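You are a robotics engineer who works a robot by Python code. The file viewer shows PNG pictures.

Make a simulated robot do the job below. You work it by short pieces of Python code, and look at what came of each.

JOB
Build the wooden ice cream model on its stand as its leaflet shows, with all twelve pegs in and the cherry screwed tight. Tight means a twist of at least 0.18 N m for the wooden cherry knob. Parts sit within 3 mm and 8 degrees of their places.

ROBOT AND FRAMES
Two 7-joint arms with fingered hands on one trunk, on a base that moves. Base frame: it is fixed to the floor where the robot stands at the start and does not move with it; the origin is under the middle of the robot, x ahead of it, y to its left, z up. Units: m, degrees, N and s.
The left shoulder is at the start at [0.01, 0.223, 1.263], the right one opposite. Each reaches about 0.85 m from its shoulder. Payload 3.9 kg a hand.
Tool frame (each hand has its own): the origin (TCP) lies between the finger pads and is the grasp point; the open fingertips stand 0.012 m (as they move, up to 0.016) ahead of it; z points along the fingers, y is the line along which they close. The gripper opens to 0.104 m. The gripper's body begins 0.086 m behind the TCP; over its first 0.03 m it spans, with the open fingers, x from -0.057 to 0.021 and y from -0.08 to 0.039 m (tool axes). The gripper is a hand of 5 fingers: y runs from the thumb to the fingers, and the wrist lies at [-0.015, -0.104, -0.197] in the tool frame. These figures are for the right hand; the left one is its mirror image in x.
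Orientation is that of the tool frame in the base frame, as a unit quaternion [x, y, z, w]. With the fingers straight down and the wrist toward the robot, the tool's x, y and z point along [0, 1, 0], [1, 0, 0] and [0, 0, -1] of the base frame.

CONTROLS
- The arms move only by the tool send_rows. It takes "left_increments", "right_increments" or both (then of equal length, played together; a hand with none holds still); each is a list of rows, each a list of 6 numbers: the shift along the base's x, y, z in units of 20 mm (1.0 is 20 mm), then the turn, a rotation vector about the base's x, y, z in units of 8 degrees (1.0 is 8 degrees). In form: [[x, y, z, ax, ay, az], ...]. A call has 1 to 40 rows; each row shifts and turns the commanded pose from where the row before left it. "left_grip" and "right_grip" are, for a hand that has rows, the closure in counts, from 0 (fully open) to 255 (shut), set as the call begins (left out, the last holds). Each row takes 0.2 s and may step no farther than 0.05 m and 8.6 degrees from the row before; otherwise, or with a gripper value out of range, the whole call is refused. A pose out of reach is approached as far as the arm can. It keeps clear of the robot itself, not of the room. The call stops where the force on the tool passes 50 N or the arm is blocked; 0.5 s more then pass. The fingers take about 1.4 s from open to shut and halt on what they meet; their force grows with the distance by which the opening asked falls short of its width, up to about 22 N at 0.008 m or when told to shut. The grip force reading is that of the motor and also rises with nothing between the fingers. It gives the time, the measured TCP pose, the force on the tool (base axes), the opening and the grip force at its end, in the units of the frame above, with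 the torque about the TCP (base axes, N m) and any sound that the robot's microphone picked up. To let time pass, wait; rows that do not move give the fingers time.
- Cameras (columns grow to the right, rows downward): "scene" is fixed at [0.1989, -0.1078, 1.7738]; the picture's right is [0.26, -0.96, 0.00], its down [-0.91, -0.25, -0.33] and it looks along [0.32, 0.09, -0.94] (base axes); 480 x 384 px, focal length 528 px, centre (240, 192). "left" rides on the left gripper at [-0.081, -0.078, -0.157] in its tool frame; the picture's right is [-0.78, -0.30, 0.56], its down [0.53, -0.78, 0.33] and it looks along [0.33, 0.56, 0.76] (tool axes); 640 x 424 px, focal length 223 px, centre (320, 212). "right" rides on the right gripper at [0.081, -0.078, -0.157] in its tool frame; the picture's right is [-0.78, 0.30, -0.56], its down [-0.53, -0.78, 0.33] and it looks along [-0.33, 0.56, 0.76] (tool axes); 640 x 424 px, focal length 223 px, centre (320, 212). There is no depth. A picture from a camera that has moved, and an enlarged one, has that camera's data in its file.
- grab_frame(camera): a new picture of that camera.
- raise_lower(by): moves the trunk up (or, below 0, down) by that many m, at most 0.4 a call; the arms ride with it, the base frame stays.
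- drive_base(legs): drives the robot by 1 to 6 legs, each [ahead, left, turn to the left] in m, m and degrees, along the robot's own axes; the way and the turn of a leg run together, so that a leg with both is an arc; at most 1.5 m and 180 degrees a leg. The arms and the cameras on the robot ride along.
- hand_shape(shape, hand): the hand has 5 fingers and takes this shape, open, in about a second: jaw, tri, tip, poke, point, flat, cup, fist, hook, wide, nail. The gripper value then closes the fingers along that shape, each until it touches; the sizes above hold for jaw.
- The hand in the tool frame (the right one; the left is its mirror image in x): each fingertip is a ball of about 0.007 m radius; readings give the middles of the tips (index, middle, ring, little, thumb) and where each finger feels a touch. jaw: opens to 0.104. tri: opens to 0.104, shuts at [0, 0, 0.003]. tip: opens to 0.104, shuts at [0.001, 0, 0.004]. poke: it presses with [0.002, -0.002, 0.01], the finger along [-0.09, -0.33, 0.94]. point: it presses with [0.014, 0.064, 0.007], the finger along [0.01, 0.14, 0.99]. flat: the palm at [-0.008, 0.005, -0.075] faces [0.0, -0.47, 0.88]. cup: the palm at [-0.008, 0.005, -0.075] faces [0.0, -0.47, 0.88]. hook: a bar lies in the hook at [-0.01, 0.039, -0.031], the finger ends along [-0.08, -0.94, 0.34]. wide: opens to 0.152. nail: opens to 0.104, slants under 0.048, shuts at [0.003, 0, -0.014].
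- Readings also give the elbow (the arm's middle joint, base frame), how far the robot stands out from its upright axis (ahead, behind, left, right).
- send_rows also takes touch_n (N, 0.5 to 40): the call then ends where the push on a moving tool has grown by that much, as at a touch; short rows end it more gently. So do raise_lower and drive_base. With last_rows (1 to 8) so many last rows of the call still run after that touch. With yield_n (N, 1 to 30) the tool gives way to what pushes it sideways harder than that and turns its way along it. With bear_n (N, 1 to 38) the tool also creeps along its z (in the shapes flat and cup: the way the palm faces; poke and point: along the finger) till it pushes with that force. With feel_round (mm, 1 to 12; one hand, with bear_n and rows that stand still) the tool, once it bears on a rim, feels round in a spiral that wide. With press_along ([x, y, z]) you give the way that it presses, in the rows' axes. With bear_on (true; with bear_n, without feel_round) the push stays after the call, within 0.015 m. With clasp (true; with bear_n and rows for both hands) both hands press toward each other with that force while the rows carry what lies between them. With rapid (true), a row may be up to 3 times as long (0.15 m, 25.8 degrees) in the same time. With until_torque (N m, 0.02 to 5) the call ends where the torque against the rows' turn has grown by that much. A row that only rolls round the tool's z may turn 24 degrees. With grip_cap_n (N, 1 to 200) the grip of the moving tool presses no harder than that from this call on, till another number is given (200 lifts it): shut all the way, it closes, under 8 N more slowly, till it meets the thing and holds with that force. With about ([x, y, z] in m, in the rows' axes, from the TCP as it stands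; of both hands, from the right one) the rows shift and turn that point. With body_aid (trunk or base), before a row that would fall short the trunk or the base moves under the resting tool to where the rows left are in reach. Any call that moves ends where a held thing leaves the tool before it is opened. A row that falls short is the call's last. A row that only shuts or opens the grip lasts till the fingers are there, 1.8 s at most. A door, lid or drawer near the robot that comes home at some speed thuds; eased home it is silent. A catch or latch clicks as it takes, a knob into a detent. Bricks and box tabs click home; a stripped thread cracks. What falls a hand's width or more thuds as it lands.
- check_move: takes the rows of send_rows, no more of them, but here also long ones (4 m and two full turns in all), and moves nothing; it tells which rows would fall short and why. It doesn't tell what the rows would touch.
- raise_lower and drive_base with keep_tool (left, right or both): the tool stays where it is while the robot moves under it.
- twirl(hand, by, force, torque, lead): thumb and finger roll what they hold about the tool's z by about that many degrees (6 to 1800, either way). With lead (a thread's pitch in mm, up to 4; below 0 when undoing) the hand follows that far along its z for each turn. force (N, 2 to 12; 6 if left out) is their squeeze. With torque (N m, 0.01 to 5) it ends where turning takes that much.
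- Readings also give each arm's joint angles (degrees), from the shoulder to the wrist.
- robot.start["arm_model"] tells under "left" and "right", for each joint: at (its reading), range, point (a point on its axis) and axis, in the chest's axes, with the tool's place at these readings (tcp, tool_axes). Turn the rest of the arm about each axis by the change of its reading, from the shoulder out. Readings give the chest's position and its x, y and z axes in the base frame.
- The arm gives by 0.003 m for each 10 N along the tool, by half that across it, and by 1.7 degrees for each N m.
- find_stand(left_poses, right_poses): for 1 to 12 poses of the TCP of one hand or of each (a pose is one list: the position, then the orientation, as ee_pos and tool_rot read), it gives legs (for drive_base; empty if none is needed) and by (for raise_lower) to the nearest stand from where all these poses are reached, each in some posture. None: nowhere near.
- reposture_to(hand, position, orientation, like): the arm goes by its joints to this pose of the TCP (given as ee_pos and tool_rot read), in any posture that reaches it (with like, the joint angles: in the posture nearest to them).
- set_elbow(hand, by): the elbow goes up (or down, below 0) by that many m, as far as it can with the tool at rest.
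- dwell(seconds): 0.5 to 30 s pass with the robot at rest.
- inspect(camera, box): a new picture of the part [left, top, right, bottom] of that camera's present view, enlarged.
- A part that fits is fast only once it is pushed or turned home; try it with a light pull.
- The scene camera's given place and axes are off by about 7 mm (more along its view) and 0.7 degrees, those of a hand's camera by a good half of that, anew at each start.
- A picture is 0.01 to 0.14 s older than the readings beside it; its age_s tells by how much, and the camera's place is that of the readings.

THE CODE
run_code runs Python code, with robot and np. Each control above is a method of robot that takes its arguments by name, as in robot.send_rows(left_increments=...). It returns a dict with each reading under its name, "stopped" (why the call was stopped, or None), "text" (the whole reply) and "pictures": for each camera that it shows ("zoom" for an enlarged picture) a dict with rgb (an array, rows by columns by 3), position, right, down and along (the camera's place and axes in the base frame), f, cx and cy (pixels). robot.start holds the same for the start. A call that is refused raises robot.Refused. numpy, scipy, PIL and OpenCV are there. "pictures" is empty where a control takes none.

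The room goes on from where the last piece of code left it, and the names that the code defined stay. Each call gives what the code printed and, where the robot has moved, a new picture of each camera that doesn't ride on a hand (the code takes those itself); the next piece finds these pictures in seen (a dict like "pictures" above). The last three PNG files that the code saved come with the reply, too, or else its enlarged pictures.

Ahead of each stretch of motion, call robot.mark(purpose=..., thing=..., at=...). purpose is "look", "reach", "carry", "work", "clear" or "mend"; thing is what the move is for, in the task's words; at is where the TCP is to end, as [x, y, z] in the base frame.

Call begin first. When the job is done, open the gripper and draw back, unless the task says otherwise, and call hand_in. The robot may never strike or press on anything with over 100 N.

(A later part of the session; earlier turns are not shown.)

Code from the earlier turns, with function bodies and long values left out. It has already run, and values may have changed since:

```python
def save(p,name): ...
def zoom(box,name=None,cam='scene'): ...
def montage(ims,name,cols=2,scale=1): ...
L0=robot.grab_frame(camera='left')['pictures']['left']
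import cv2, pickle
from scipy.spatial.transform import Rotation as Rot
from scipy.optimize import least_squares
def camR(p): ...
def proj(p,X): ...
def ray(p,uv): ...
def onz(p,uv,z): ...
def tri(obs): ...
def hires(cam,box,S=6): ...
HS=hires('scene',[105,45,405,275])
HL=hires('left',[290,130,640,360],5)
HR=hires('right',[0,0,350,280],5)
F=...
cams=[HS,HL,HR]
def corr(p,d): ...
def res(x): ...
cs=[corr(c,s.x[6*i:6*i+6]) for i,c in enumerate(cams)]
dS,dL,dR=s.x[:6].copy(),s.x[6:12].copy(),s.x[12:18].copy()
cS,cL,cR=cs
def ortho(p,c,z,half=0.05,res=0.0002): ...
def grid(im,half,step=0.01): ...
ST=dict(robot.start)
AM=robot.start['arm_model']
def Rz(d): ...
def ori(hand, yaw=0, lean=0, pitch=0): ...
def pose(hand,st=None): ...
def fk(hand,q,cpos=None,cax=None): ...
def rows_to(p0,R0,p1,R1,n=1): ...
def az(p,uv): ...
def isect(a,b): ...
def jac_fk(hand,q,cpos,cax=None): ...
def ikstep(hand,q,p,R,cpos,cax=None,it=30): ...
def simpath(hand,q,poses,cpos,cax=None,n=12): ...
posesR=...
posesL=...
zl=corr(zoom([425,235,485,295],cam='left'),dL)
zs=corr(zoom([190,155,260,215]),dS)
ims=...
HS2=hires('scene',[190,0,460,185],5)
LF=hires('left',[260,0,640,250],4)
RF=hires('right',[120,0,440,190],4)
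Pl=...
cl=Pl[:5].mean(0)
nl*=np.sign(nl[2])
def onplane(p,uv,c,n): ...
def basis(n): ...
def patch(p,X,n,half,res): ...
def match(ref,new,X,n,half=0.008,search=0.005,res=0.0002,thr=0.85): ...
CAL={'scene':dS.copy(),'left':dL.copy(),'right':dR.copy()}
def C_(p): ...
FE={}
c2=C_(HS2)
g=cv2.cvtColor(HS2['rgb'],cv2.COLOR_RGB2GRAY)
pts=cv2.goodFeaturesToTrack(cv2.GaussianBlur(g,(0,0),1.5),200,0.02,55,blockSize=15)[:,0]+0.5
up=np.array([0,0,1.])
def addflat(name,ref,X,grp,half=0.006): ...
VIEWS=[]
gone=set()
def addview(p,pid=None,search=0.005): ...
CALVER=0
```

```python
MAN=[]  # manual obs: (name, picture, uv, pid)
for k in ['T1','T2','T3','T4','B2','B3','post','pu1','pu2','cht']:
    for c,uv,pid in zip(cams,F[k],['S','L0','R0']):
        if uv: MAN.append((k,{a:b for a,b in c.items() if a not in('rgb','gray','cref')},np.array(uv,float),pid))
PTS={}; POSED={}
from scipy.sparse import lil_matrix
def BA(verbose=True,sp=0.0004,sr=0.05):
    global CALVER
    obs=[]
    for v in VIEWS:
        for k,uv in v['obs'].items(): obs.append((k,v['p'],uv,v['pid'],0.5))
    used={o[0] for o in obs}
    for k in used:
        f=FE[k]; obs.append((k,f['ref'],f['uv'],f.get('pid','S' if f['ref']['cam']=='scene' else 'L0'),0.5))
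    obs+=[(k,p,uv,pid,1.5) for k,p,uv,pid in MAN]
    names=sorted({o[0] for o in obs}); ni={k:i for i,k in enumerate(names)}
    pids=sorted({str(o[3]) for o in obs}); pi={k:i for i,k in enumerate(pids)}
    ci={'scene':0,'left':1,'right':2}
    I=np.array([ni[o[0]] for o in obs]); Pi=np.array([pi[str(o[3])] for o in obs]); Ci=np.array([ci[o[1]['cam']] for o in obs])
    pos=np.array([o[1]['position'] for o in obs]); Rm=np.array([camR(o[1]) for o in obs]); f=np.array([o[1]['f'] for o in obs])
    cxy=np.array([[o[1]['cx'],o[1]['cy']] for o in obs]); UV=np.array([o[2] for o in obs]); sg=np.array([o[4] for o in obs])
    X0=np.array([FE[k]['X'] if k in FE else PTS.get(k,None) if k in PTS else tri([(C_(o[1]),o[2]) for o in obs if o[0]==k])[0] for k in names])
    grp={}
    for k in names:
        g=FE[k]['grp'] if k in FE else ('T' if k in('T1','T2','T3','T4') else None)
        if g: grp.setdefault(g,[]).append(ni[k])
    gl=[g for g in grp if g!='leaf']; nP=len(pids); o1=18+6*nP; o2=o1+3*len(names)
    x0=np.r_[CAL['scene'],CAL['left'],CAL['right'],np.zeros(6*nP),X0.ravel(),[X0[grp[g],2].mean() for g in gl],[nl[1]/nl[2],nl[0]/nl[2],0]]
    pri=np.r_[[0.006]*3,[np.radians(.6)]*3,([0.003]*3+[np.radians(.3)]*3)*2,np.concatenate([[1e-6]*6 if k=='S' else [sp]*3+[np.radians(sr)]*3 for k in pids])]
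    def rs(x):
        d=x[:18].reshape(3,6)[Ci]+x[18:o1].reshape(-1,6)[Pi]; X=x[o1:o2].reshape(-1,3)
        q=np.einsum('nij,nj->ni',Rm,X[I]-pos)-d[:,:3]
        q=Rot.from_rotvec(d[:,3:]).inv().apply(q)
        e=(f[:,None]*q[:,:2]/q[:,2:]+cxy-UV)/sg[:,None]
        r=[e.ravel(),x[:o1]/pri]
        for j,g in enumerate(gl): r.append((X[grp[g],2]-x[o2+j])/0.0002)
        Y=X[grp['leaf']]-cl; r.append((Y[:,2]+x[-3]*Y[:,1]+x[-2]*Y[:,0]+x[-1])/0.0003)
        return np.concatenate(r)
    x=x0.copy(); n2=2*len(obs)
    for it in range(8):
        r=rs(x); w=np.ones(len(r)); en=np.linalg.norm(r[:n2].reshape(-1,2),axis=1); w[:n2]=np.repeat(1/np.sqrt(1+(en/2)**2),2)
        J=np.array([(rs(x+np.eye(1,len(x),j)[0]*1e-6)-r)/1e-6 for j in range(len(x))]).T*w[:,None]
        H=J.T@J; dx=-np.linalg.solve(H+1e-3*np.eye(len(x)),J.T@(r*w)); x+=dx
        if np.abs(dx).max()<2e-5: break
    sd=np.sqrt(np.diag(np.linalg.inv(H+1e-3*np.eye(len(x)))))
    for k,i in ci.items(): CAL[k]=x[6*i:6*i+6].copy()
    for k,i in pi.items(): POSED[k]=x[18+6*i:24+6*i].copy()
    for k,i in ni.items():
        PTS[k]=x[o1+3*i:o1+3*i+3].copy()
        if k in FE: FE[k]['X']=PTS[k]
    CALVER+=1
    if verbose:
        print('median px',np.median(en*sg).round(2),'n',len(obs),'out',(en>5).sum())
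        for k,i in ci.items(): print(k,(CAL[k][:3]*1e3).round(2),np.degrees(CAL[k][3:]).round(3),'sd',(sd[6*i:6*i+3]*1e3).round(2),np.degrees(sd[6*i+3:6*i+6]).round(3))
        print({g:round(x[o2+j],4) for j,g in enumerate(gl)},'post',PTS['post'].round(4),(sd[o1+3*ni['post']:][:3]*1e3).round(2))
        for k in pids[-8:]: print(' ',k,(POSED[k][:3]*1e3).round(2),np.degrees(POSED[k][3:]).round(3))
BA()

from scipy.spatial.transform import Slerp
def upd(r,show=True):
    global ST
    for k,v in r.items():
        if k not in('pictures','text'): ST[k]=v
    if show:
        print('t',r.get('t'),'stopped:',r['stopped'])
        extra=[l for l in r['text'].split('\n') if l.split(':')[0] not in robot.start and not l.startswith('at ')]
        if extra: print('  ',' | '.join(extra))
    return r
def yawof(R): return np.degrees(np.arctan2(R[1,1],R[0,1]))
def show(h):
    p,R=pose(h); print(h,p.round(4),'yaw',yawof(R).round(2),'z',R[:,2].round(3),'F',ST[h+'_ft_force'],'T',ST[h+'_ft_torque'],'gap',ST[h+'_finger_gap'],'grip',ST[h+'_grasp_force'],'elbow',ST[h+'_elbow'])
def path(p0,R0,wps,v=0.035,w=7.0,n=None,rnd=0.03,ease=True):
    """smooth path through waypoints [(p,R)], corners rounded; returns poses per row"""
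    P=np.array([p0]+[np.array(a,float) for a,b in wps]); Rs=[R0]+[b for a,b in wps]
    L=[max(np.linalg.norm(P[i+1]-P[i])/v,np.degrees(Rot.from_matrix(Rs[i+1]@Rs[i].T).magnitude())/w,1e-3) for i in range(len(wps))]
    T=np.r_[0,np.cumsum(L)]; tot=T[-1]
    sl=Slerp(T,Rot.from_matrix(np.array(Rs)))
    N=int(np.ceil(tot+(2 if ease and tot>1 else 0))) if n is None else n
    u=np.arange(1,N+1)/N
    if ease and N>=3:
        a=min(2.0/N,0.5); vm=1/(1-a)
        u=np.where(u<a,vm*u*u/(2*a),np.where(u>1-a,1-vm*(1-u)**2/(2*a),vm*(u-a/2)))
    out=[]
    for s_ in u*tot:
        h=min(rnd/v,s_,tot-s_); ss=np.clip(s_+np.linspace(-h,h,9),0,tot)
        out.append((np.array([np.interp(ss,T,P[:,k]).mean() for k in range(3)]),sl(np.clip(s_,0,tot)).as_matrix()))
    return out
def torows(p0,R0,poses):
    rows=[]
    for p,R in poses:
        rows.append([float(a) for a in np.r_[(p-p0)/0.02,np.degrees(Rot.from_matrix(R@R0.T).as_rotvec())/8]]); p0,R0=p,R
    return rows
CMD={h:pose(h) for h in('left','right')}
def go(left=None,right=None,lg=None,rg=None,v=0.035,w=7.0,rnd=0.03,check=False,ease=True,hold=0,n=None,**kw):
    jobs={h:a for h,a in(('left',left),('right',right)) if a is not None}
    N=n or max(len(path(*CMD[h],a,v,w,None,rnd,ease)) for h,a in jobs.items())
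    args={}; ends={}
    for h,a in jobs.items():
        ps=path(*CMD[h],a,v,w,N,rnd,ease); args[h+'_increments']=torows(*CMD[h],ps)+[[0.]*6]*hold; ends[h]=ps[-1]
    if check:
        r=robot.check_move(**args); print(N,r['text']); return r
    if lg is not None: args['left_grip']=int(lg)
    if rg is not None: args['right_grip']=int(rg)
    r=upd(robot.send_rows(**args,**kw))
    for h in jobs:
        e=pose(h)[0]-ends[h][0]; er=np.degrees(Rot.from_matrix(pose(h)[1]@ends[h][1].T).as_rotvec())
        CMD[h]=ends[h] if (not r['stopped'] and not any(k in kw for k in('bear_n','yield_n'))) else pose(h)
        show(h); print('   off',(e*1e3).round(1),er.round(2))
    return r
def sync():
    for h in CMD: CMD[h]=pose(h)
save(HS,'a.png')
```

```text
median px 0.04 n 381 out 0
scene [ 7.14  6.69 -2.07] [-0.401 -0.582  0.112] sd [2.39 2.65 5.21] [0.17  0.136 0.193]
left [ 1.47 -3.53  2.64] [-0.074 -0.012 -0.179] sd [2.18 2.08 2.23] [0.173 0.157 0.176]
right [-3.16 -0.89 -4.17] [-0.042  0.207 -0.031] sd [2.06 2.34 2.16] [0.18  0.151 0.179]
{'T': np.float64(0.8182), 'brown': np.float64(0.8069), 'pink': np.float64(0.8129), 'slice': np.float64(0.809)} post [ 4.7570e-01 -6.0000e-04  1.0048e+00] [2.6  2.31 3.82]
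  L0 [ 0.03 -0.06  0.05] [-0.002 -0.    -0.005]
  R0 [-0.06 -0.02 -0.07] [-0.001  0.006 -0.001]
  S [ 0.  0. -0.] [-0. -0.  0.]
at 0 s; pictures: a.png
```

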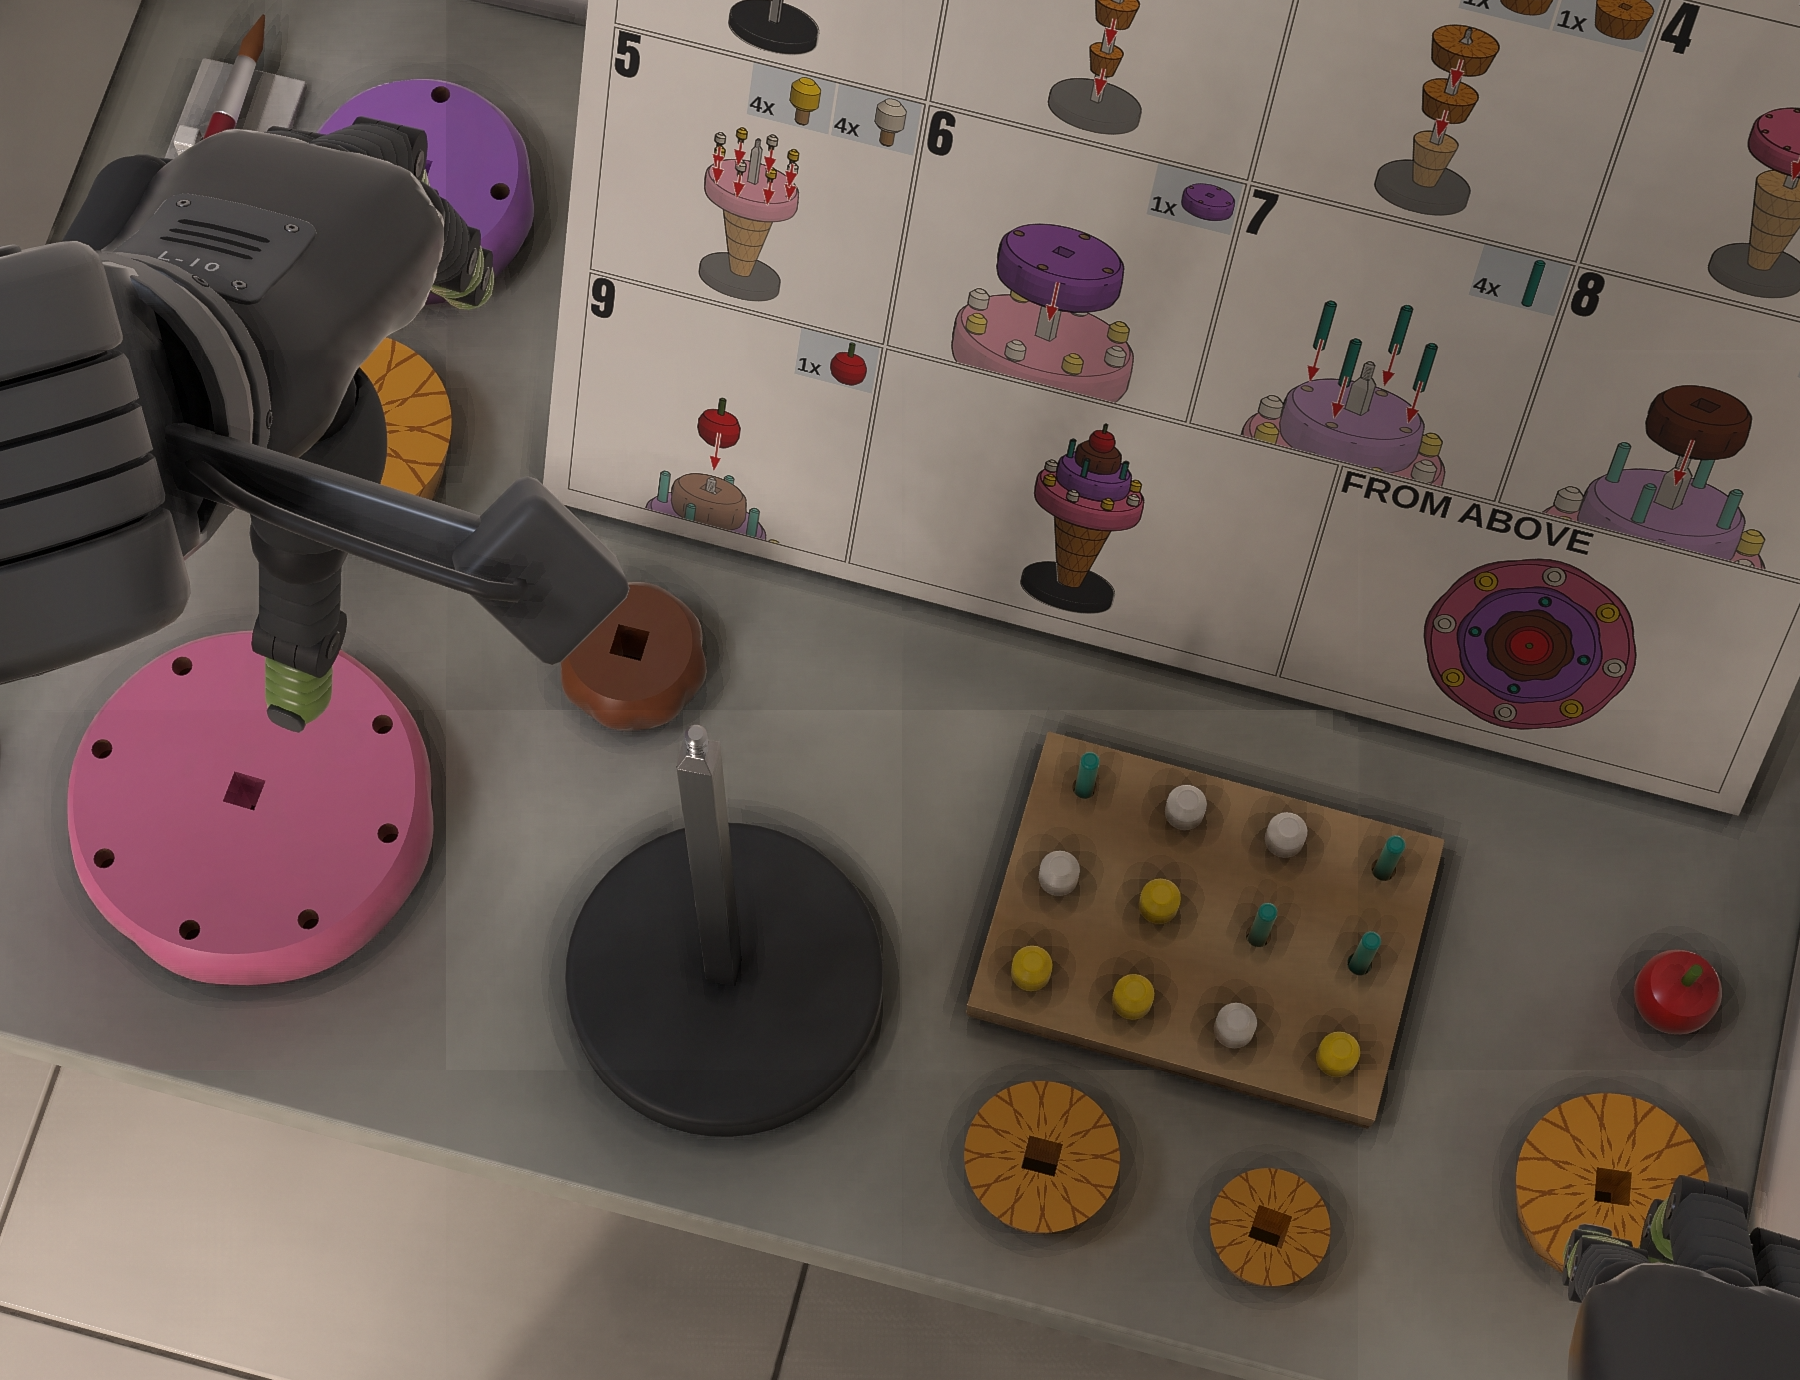

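```python
robot.mark(purpose='reach',thing='smallest cone slice (stand clear of the wall first)',at=[0.40,-0.14,0.99])
r=upd(robot.drive_base(legs=[[0.05,0.12,0]])); print(r['text'])
r=upd(robot.hand_shape(shape='tri',hand='right')); print(r['right_fingertips'],r['right_finger_gap'])
sync()
def full(cam,S=3):
    return hires(cam,[0,0,640,424],S)
R1=full('right'); L1=full('left')
print(addview(R1,'R1'),addview(L1,'L1')); BA()
montage([R1['rgb']],'a.png',1,0.8); montage([L1['rgb']],'b.png',1,0.8)
```

```text
t 1.9 stopped: None
t: 1.9
left_ee_pos: [0.5515, 0.2063, 1.0761]
left_tool_rot: [0.707, 0.707, -0.001, -0.001]
left_ft_force: [-0.4, 0.0, 0.7]
left_ft_torque: [0.03, 0.0, 0.01]
left_finger_gap: 0.1037
left_grasp_force: 0.1
left_shape: jaw
left_fingertips: [[-0.006, 0.0576, 0.0037], [0.0112, 0.0589, 0.0033], [0.0279, 0.0606, 0.0002], [0.0431, 0.0567, -0.0189], [0.0, -0.0586, 0.002]]
left_joint angles: [72.4, 29.8, -66.0, 107.9, 44.2, -95.1, 65.6]
left_elbow: [0.3441, 0.4936, 1.1814]
right_ee_pos: [0.4002, -0.1407, 0.9923]
right_tool_rot: [0.707, 0.707, -0.001, -0.001]
right_ft_force: [0.7, -0.1, 0.4]
right_ft_torque: [-0.01, -0.01, -0.02]
right_finger_gap: 0.1037
right_grasp_force: 0.2
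right_shape: jaw
right_fingertips: [[0.006, 0.0576, 0.0027], [-0.011, 0.0586, 0.0034], [-0.0278, 0.059, 0.0003], [-0.0432, 0.0574, -0.019], [0.0003, -0.059, 0.0023]]
right_joint angles: [6.5, 9.8, 9.1, 140.6, 13.9, -110.7, 2.0]
right_elbow: [0.1172, -0.161, 0.9464]
trunk travel left (down, up): [-0.377, 0.014]
robot x, y, heading: [0.0479, 0.1216, 0.0]
stands out: [0.576, 0.313, 0.442, 0.34]
chest position: [0.0228, 0.1213, 1.2629]
chest axes: [[1.0, 0.0001, -0.0022], [-0.0001, 1.0, -0.0001], [0.0022, 0.0001, 1.0]]
t 2.8 stopped: None
[[0.0078, 0.0584, 0.0035], [-0.0081, 0.0591, 0.0036], [-0.0252, -0.0069, -0.0539], [-0.0368, -0.009, -0.0562], [-0.0002, -0.0597, 0.0026]] 0.1022
87 56
median px 0.06 n 530 out 0
scene [ 7.05  6.92 -5.03] [-0.34  -0.586  0.168] sd [2.26 2.3  2.66] [0.105 0.1   0.136]
left [ 0.64 -3.47  3.14] [-0.098 -0.08  -0.141] sd [2.04 2.04 2.04] [0.133 0.079 0.132]
right [-3.1  -0.07 -3.48] [-0.026  0.148  0.035] sd [2.03 2.06 2.04] [0.114 0.12  0.115]
{'T': np.float64(0.8166), 'brown': np.float64(0.8053), 'pink': np.float64(0.8114), 'slice': np.float64(0.8073)} post [ 0.4768 -0.      1.0041] [2.2  2.07 3.15]
  L0 [ 0.07 -0.46 -0.26] [0.078 0.03  0.001]
  L1 [-0.06  0.4   0.31] [-0.081 -0.032 -0.005]
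  R0 [-0.18 -0.33 -0.58] [0.022 0.076 0.013]
  R1 [0.12 0.33 0.52] [-0.023 -0.072 -0.012]
  S [ 0.  0. -0.] [-0. -0.  0.]
at 3 s; pictures: scene, a.png, b.png
```

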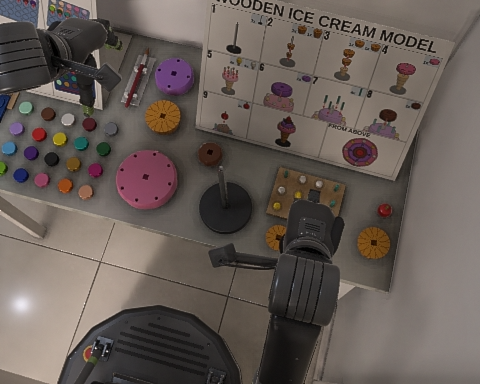

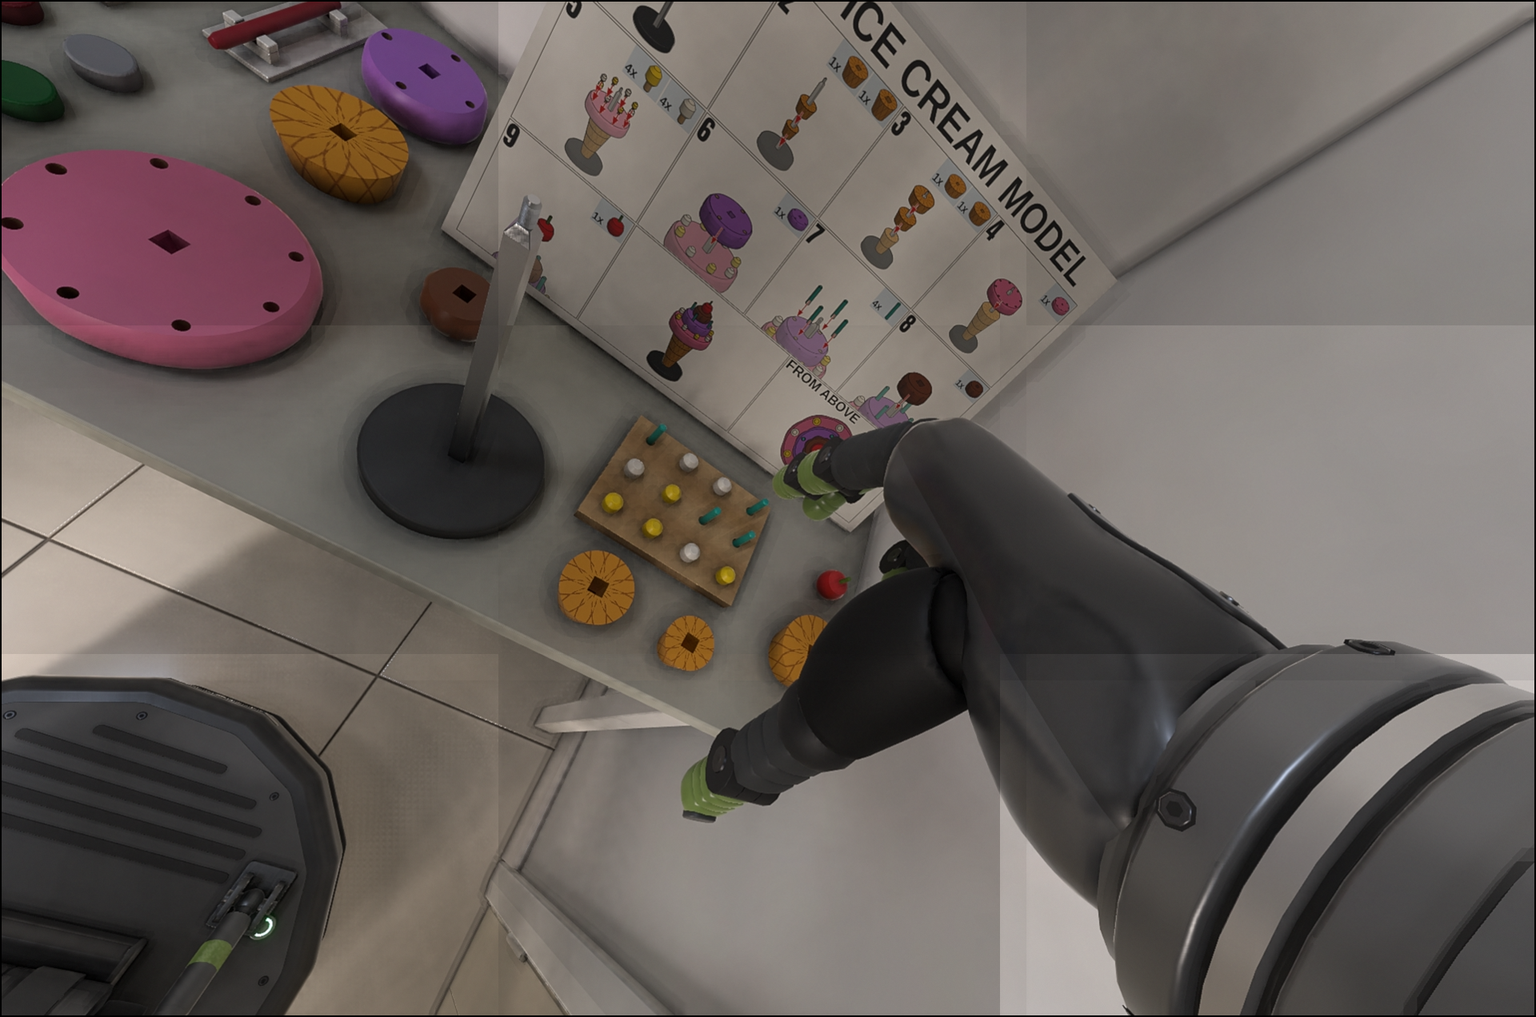

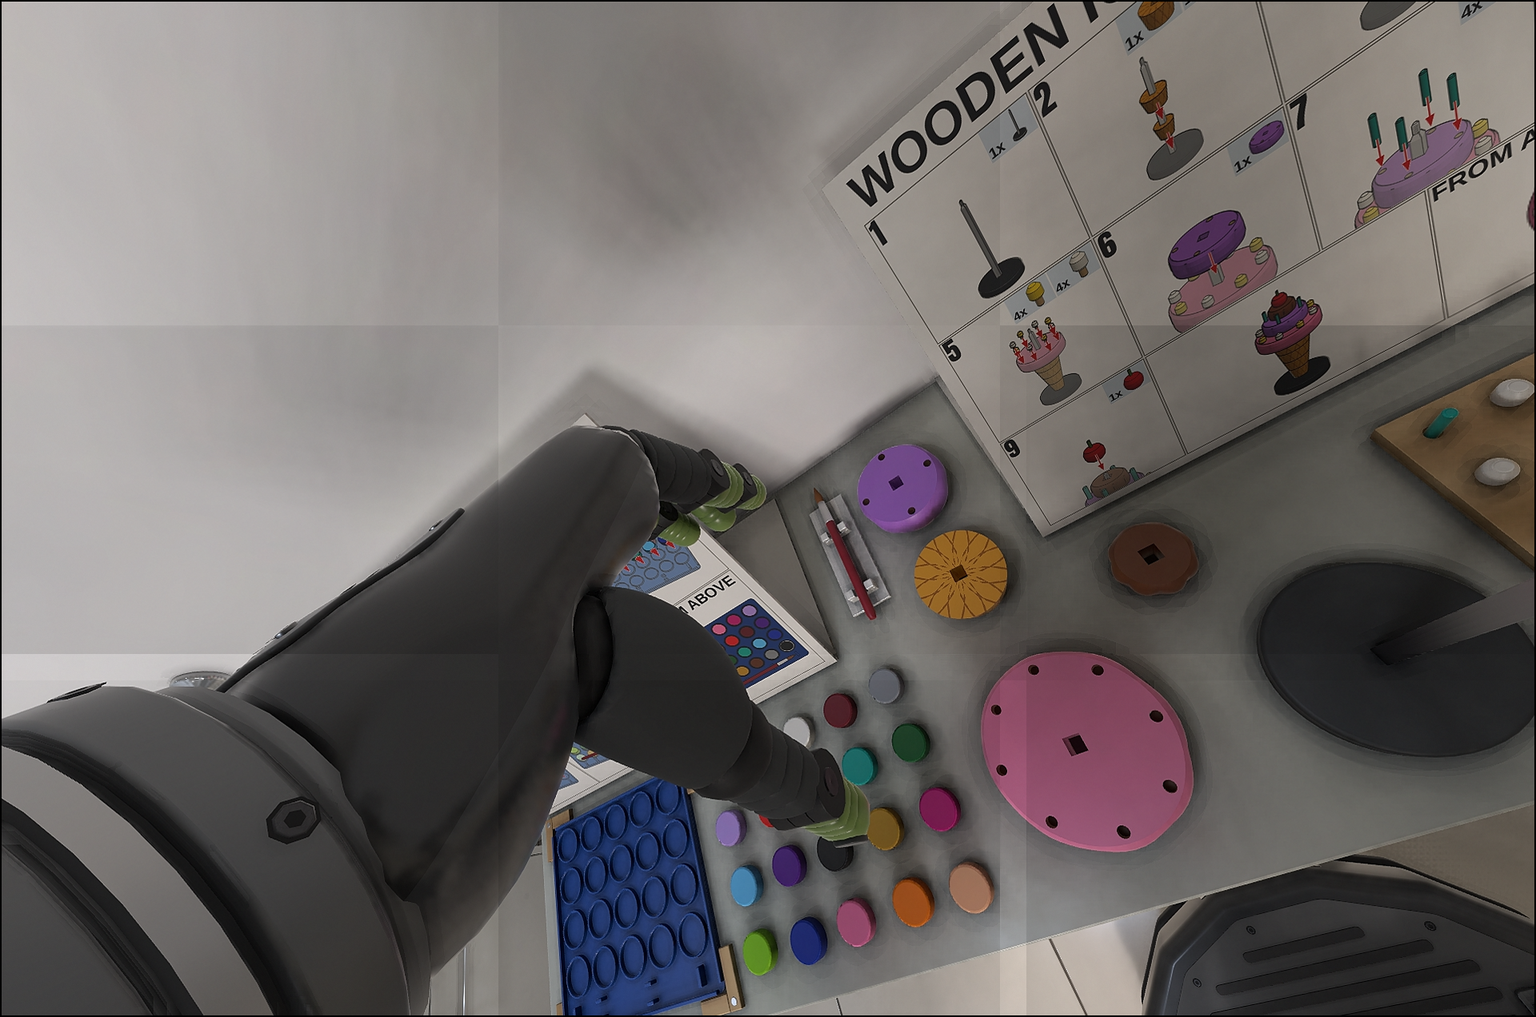

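```python
def cnt(gap): return int(round(255*(1-gap/0.104)))
def grp_center(nm): 
    return np.mean([PTS[k] for k in PTS if k.startswith(nm+'_')],0)
def tcp_for(mid,R,off=(0,0,0.003)): return np.array(mid,float)-R@np.array(off)
for nm in ('s1','s2','s3','s4'): print(nm,grp_center(nm).round(4))
c=grp_center('s1'); Rg=ori('right',-45,30)
pre=tcp_for([c[0],c[1],0.845],Rg)
robot.mark(purpose='reach',thing='smallest cone slice',at=pre.tolist())
a=dict(right=[(pre+[0,0,0.04],Rg),(pre,Rg)],left=[((0.52,0.21,0.95),ori('left',-20,30))])
r=go(**a,check=True)
if 'short' not in r['text']:
    go(**a,rg=cnt(0.058))
    R2=full('right'); L2=full('left')
    print(addview(R2,'R2'),addview(L2,'L2')); BA(sp=0.0006,sr=0.1)
    montage([R2['rgb']],'a.png',1,0.8); montage([L2['rgb']],'b.png',1,0.8)
```

```text
s1 [ 0.4368 -0.188   0.8073]
s2 [ 0.4401 -0.1141  0.8073]
s3 [ 0.484  -0.2768  0.8073]
s4 [0.6263 0.176  0.8073]
11 every row is in reach
left fingertips at the last pose, as now bent (base frame): [[0.571, 0.185, 0.952], [0.577, 0.198, 0.942], [0.583, 0.213, 0.937], [0.588, 0.235, 0.946], [0.463, 0.23, 0.95]]
right fingertips at the last pose, as now bent (base frame): [[0.482, -0.224, 0.85], [0.472, -0.235, 0.84], [0.396, -0.218, 0.881], [0.386, -0.225, 0.878], [0.393, -0.145, 0.846]]
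t 5.9 stopped: None
   left joints allow a turn about the tool's z of: [170.0, -160.0] | right joints allow a turn about the tool's z of: [70.0, -330.0]
left [0.5169 0.2115 0.9517] yaw -20.15 z [-0.172 -0.469 -0.866] F [0.2, 0.1, 0.0] T [0.0, 0.06, 0.0] gap 0.1037 grip 0.1 elbow [0.2445, 0.5644, 1.1068]
   off [-3.1  1.5  1.7] [ 0.03 -0.01 -0.15]
right [ 0.4358 -0.1886  0.8485] yaw -45.1 z [ 0.355  0.354 -0.865] F [0.9, 0.9, -0.4] T [0.04, -0.03, 0.02] gap 0.0575 grip 0.0 elbow [-0.0139, -0.1739, 0.9504]
   off [0.1 0.5 0.9] [ 0.04 -0.07 -0.1 ]
41 81
median px 0.06 n 652 out 0
scene [ 7.13  4.73 -6.98] [-0.312 -0.523  0.177] sd [1.31 1.23 2.4 ] [0.072 0.071 0.106]
left [-0.91 -5.62  3.14] [-0.016 -0.057 -0.177] sd [1.12 0.98 1.1 ] [0.097 0.081 0.106]
right [-1.22 -2.   -3.67] [-0.015  0.183  0.045] sd [0.79 0.81 1.22] [0.092 0.087 0.102]
{'T': np.float64(0.8177), 'brown': np.float64(0.8063), 'pink': np.float64(0.8123), 'slice': np.float64(0.8083)} post [ 4.7930e-01 -3.0000e-04  1.0055e+00] [1.13 0.79 2.49]
  L0 [ 0.1  -0.63 -0.26] [0.062 0.027 0.017]
  L1 [-0.15  0.2   0.45] [-0.106 -0.043  0.007]
  L2 [ 0.01  0.2  -0.06] [ 0.042  0.01  -0.044]
  R0 [-0.36 -0.33 -0.39] [0.001 0.113 0.012]
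  R1 [-0.04  0.24  0.88] [-0.026 -0.06  -0.013]
  R2 [ 0.35  0.01 -0.64] [ 0.023 -0.033  0.006]
  S [ 0.  0. -0.] [-0. -0.  0.]
at 6 s; pictures: scene, a.png, b.png
```

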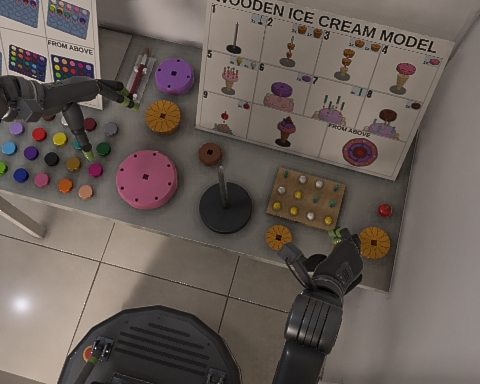

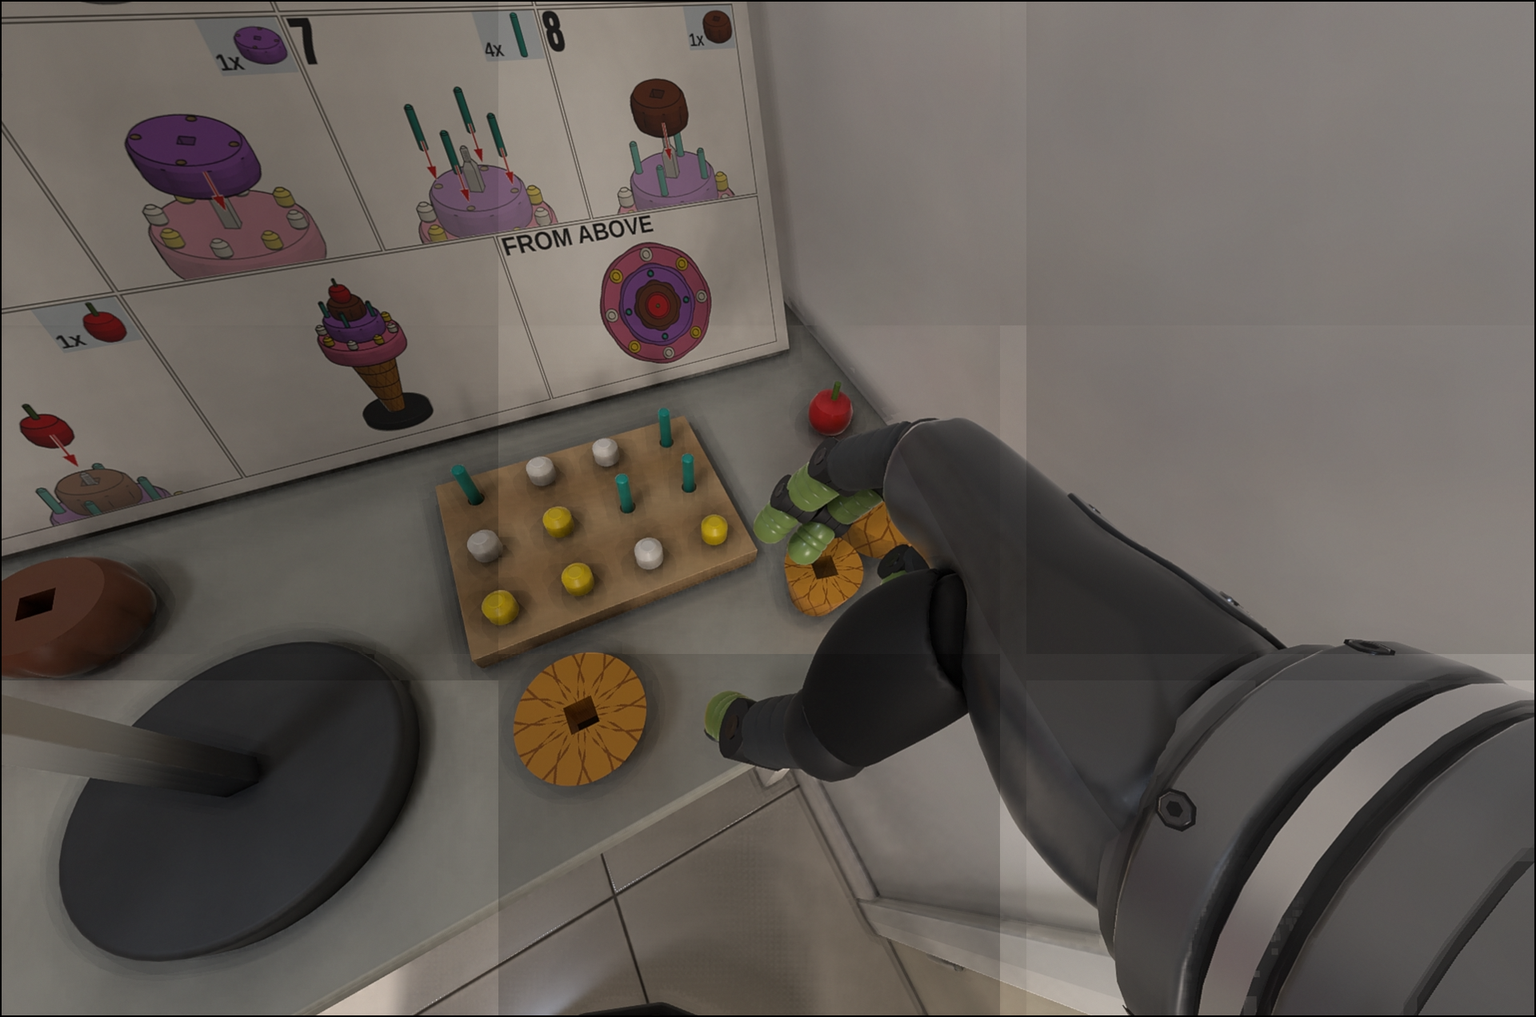

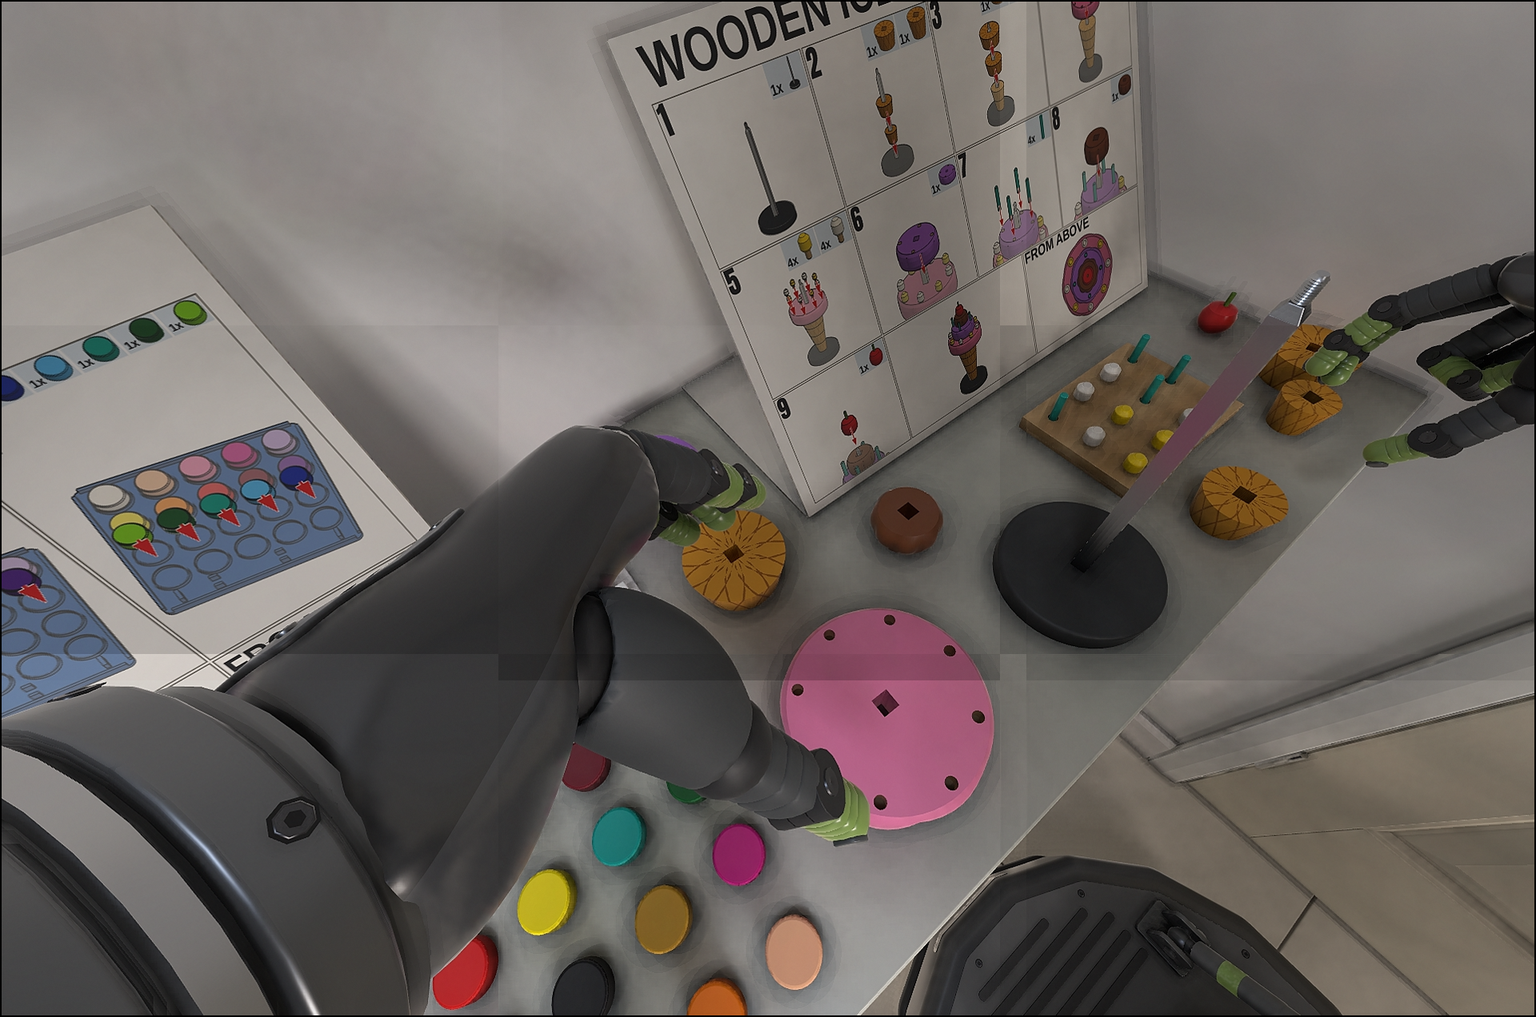

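```python
for p,pid in [(HL,'L0'),(LF,'L0'),(L0,'L0'),(HR,'R0'),(RF,'R0'),(R1,'R1'),(L1,'L1'),(R2,'R2'),(L2,'L2')]: p['pid']=pid
def C_(p):
    d=CAL[p['cam']].copy()
    if p.get('pid') in POSED: d=d+POSED[p['pid']]
    return corr(p,d)
CALVER+=1
PID={'left':'L2','right':'R2','scene':'S'}
def zm(cam,X,S=6):
    """enlargement centred on a world point"""
    b=robot.grab_frame(camera=cam)['pictures'][cam]; b['cam']=cam; b['pid']=PID[cam]
    u,v=proj(C_(b),X)[0]; H,W=b['rgb'].shape[:2]; tw,th=int(W/S),int(H/S)
    x0=int(np.clip(u-tw/2,0,W-tw)); y0=int(np.clip(v-th/2,0,H-th))
    z=robot.inspect(camera=cam,box=[x0,y0,x0+tw,y0+th])['pictures']['zoom']; z['cam']=cam; z['pid']=PID[cam]
    return z
def hand_true(h):
    """tool pose in my map, from the camera's fit"""
    p,R=pose(h); b=robot.grab_frame(camera=h)['pictures'][h]; b['cam']=h
    c0=corr(b,CAL[h]); b['pid']=PID[h]; c1=C_(b)
    D=camR(c1).T@camR(c0); return c1['position']+D@(p-c0['position']),D@R
print(hand_true('right')[0],CMD['right'][0]); print(hand_true('left')[0],CMD['left'][0])
p,R=hand_true('right')
za=zm('left',p+[-0.02,-0.01,0.01],4); zb=zm('right',p+[0,-0.02,0],4)
montage([za['rgb'],zb['rgb']],'a.png',1,2)
print(ST['right_fingertips'])
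for nm in ('s1','s2','s4'): print(nm,grp_center(nm).round(4))
```

```text
[ 0.43545659 -0.18863005  0.84907353] [ 0.43573542 -0.18905539  0.84759808]
[0.51680114 0.21148519 0.95168269] [0.52 0.21 0.95]
[[0.0085, 0.0363, 0.0039], [-0.0089, 0.0354, 0.0044], [-0.0248, -0.0067, -0.0554], [-0.0361, -0.0081, -0.0625], [-0.0003, -0.0371, 0.0028]]
s1 [ 0.4393 -0.1887  0.8083]
s2 [ 0.4427 -0.1147  0.8082]
s4 [0.6293 0.1758 0.8083]
at 6 s; pictures: a.png
```

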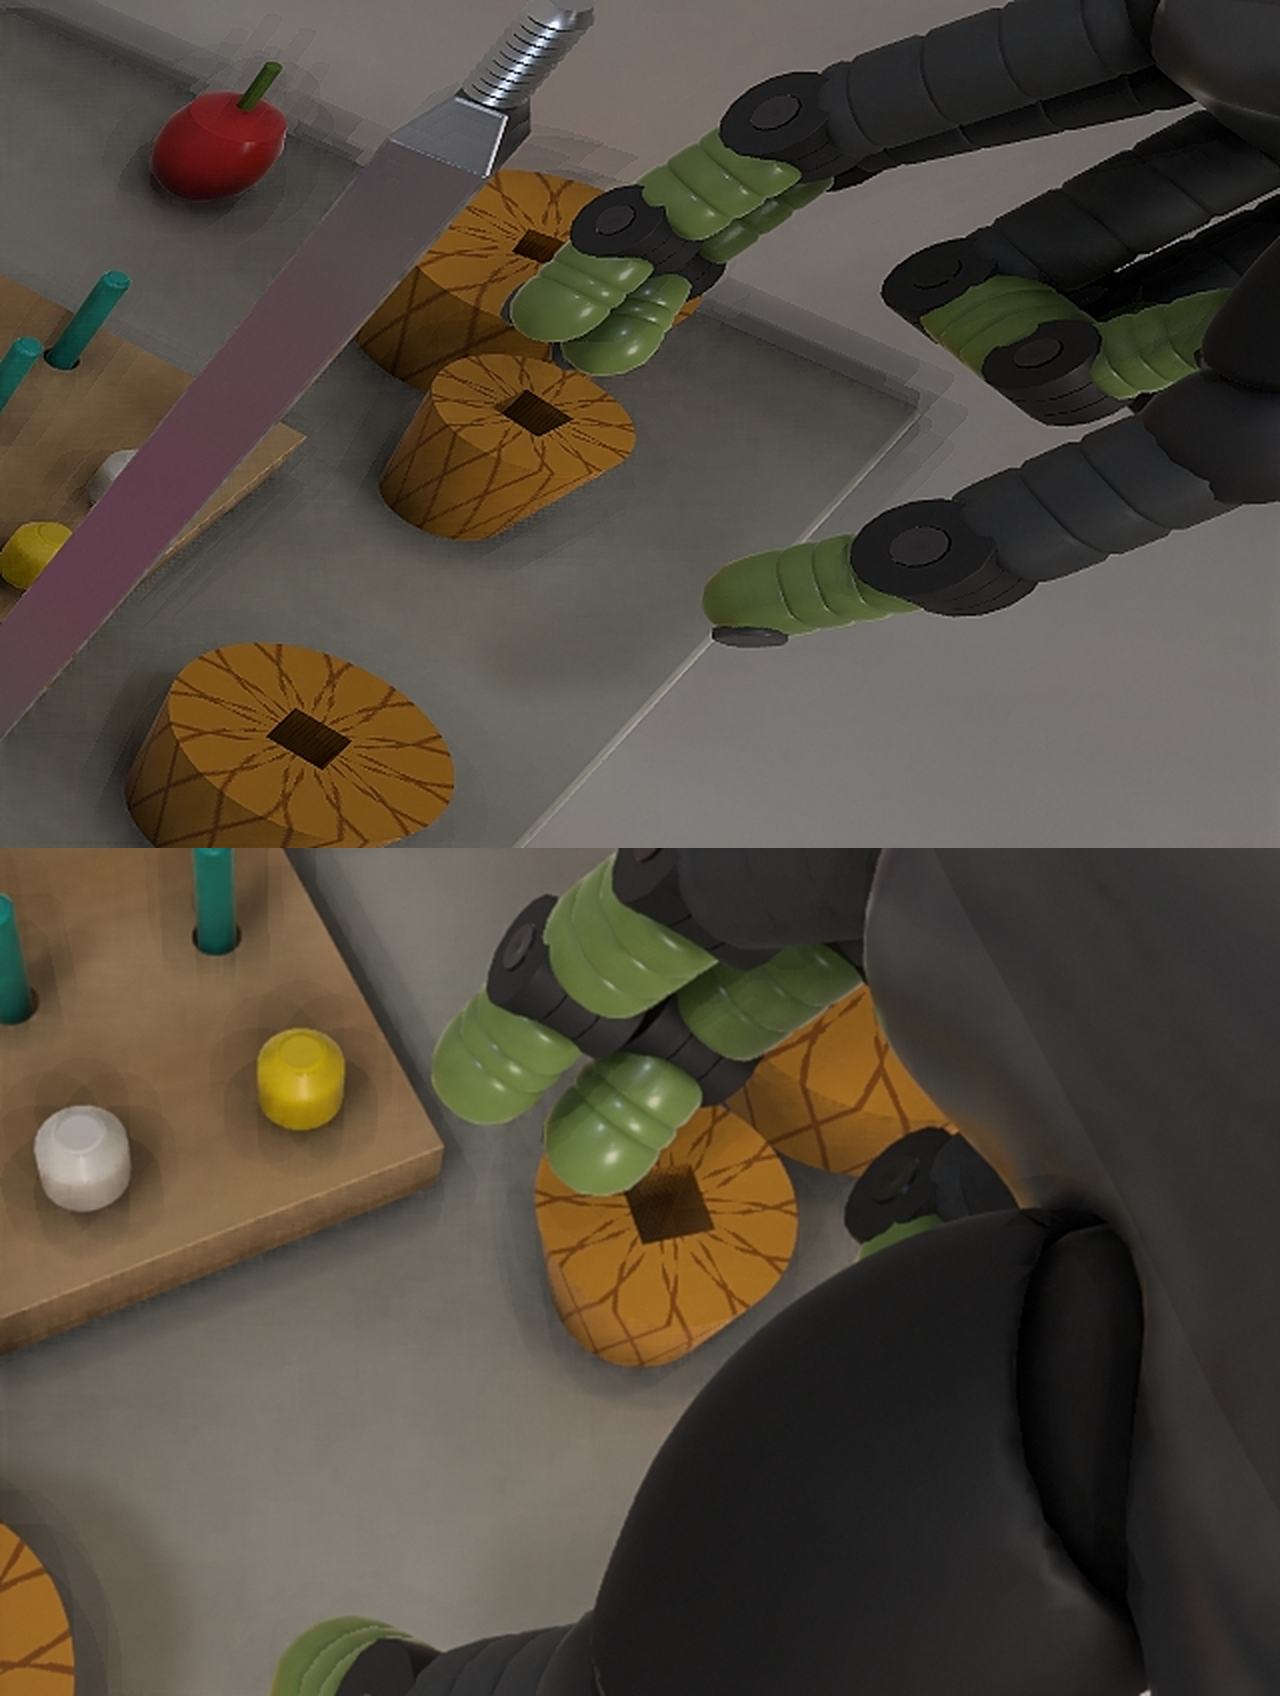

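```python
for nm,a,b in [('index',(553,301),(490,1066)),('middle',(612,333),(603,1137)),('ringhub',(938,272),(888,1180)),('idxDIP',(615,219),(520,945)),('thumb',(745,595),(335,1680))]:
    X,e=tri([(C_(za),np.array(a)/2),(C_(zb),(b[0]/2,(b[1]-848)/2))]); print(nm,(R.T@(X-p)).round(4),(X-p).round(4),np.round(e,4))
```

```text
index [0.0088 0.0357 0.0054] [ 0.0325 -0.018  -0.0002] [0.0008 0.0008]
middle [-0.0083  0.0353  0.0041] [ 0.0213 -0.0286 -0.0077] [0.0006 0.0006]
ringhub [-0.0209  0.0238 -0.0343] [-0.0082 -0.0418  0.0192] [0.0001 0.0001]
idxDIP [ 0.0173  0.0402 -0.0101] [ 0.0354 -0.0215  0.0175] [0. 0.]
thumb [ 0.0011 -0.0368  0.0058] [-0.0232  0.0287 -0.0045] [0.0001 0.0001]
at 6 s; pictures: none, as the robot has not moved
```

```python
def bias(h): return hand_true(h)[0]-CMD[h][0]
b=bias('right'); print(b)
c=grp_center('s1'); tg=tcp_for([c[0],c[1],0.7965],Rg,(0,0,0.0045))-b
robot.mark(purpose='reach',thing='smallest cone slice',at=tg.tolist())
go(right=[(tg+[0,0,0.025],Rg),(tg,Rg)],v=0.015,rnd=0.005)
def grip(h,c,**kw):
    r=upd(robot.send_rows(**{h+'_increments':[[0.]*6],h+'_grip':int(c)},**kw)); show(h); print(ST[h+'_fingertips']); return r
r=grip('right',255,grip_cap_n=6)
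def locate(h,S=3,box=(0,0,640,424),ba=False):
    """new pose id for this hand: picture, landmarks, pose fit"""
    global NV
    NV+=1; pid=h[0].upper()+str(NV); PID[h]=pid
    p=hires(h,list(box),S); p['pid']=pid; n=addview(p,pid); o=VIEWS[-1]['obs']
    X=np.array([FE[k]['X'] for k in o]); U=np.array([o[k] for k in o])
    if n>=4:
        f=lambda d: np.r_[((proj(corr(p,CAL[h]+d),X)-U)/0.3).ravel(),d[:3]/0.001,d[3:]/np.radians(0.12)]
        s=least_squares(f,np.zeros(6),loss='soft_l1',x_scale=1e-3); POSED[pid]=s.x
        print(pid,'n',n,'med px',np.median(np.abs(s.fun[:-6])*0.3).round(2),(s.x[:3]*1e3).round(2),np.degrees(s.x[3:]).round(2))
    else: print(pid,'few',n)
    if ba: BA(sp=0.0007,sr=0.1)
    return p
NV=2; gone.add('s1')
R3=locate('right')
p,R=hand_true('right'); print(p,p-CMD['right'][0])
za=zm('left',p,6); zb=zm('right',p,4)
montage([za['rgb'],zb['rgb']],'a.png',1,2)
```

```text
[-0.00027883  0.00042533  0.00147545]
t 7.8 stopped: None
   right joints allow a turn about the tool's z of: [50.0, -330.0]
right [ 0.4368 -0.191   0.8005] yaw -45.1 z [ 0.355  0.354 -0.865] F [-0.4, -0.1, 0.0] T [0.0, -0.04, 0.02] gap 0.0579 grip 0.0 elbow [-0.0174, -0.1806, 0.955]
   off [-1.2 -0.2  1.6] [ 0.04 -0.07 -0.1 ]
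t 10.3 stopped: None
   left_mean force: [0.06, 0.07, -0.02] | right_mean force: [0.14, 0.05, -0.05] | right joints allow a turn about the tool's z of: [50.0, -330.0]
right [ 0.437  -0.1906  0.8008] yaw -45.1 z [ 0.355  0.354 -0.865] F [0.7, 0.1, -0.3] T [-0.01, 0.01, 0.0] gap 0.0 grip 5.6 elbow [-0.0174, -0.1806, 0.955]
[[0.0089, 0.0036, 0.0041], [-0.0081, 0.0033, 0.0039], [-0.0256, -0.0068, -0.0564], [-0.0365, -0.0081, -0.0618], [-0.0002, -0.0075, 0.0028]]
R3 n 24 med px 0.06 [-0.04 -0.99  0.62] [ 0.06 -0.04  0.11]
[ 0.43831462 -0.19102247  0.80089403] [ 0.00029338 -0.00025937  0.00197236]
at 10 s; pictures: scene, a.png
```

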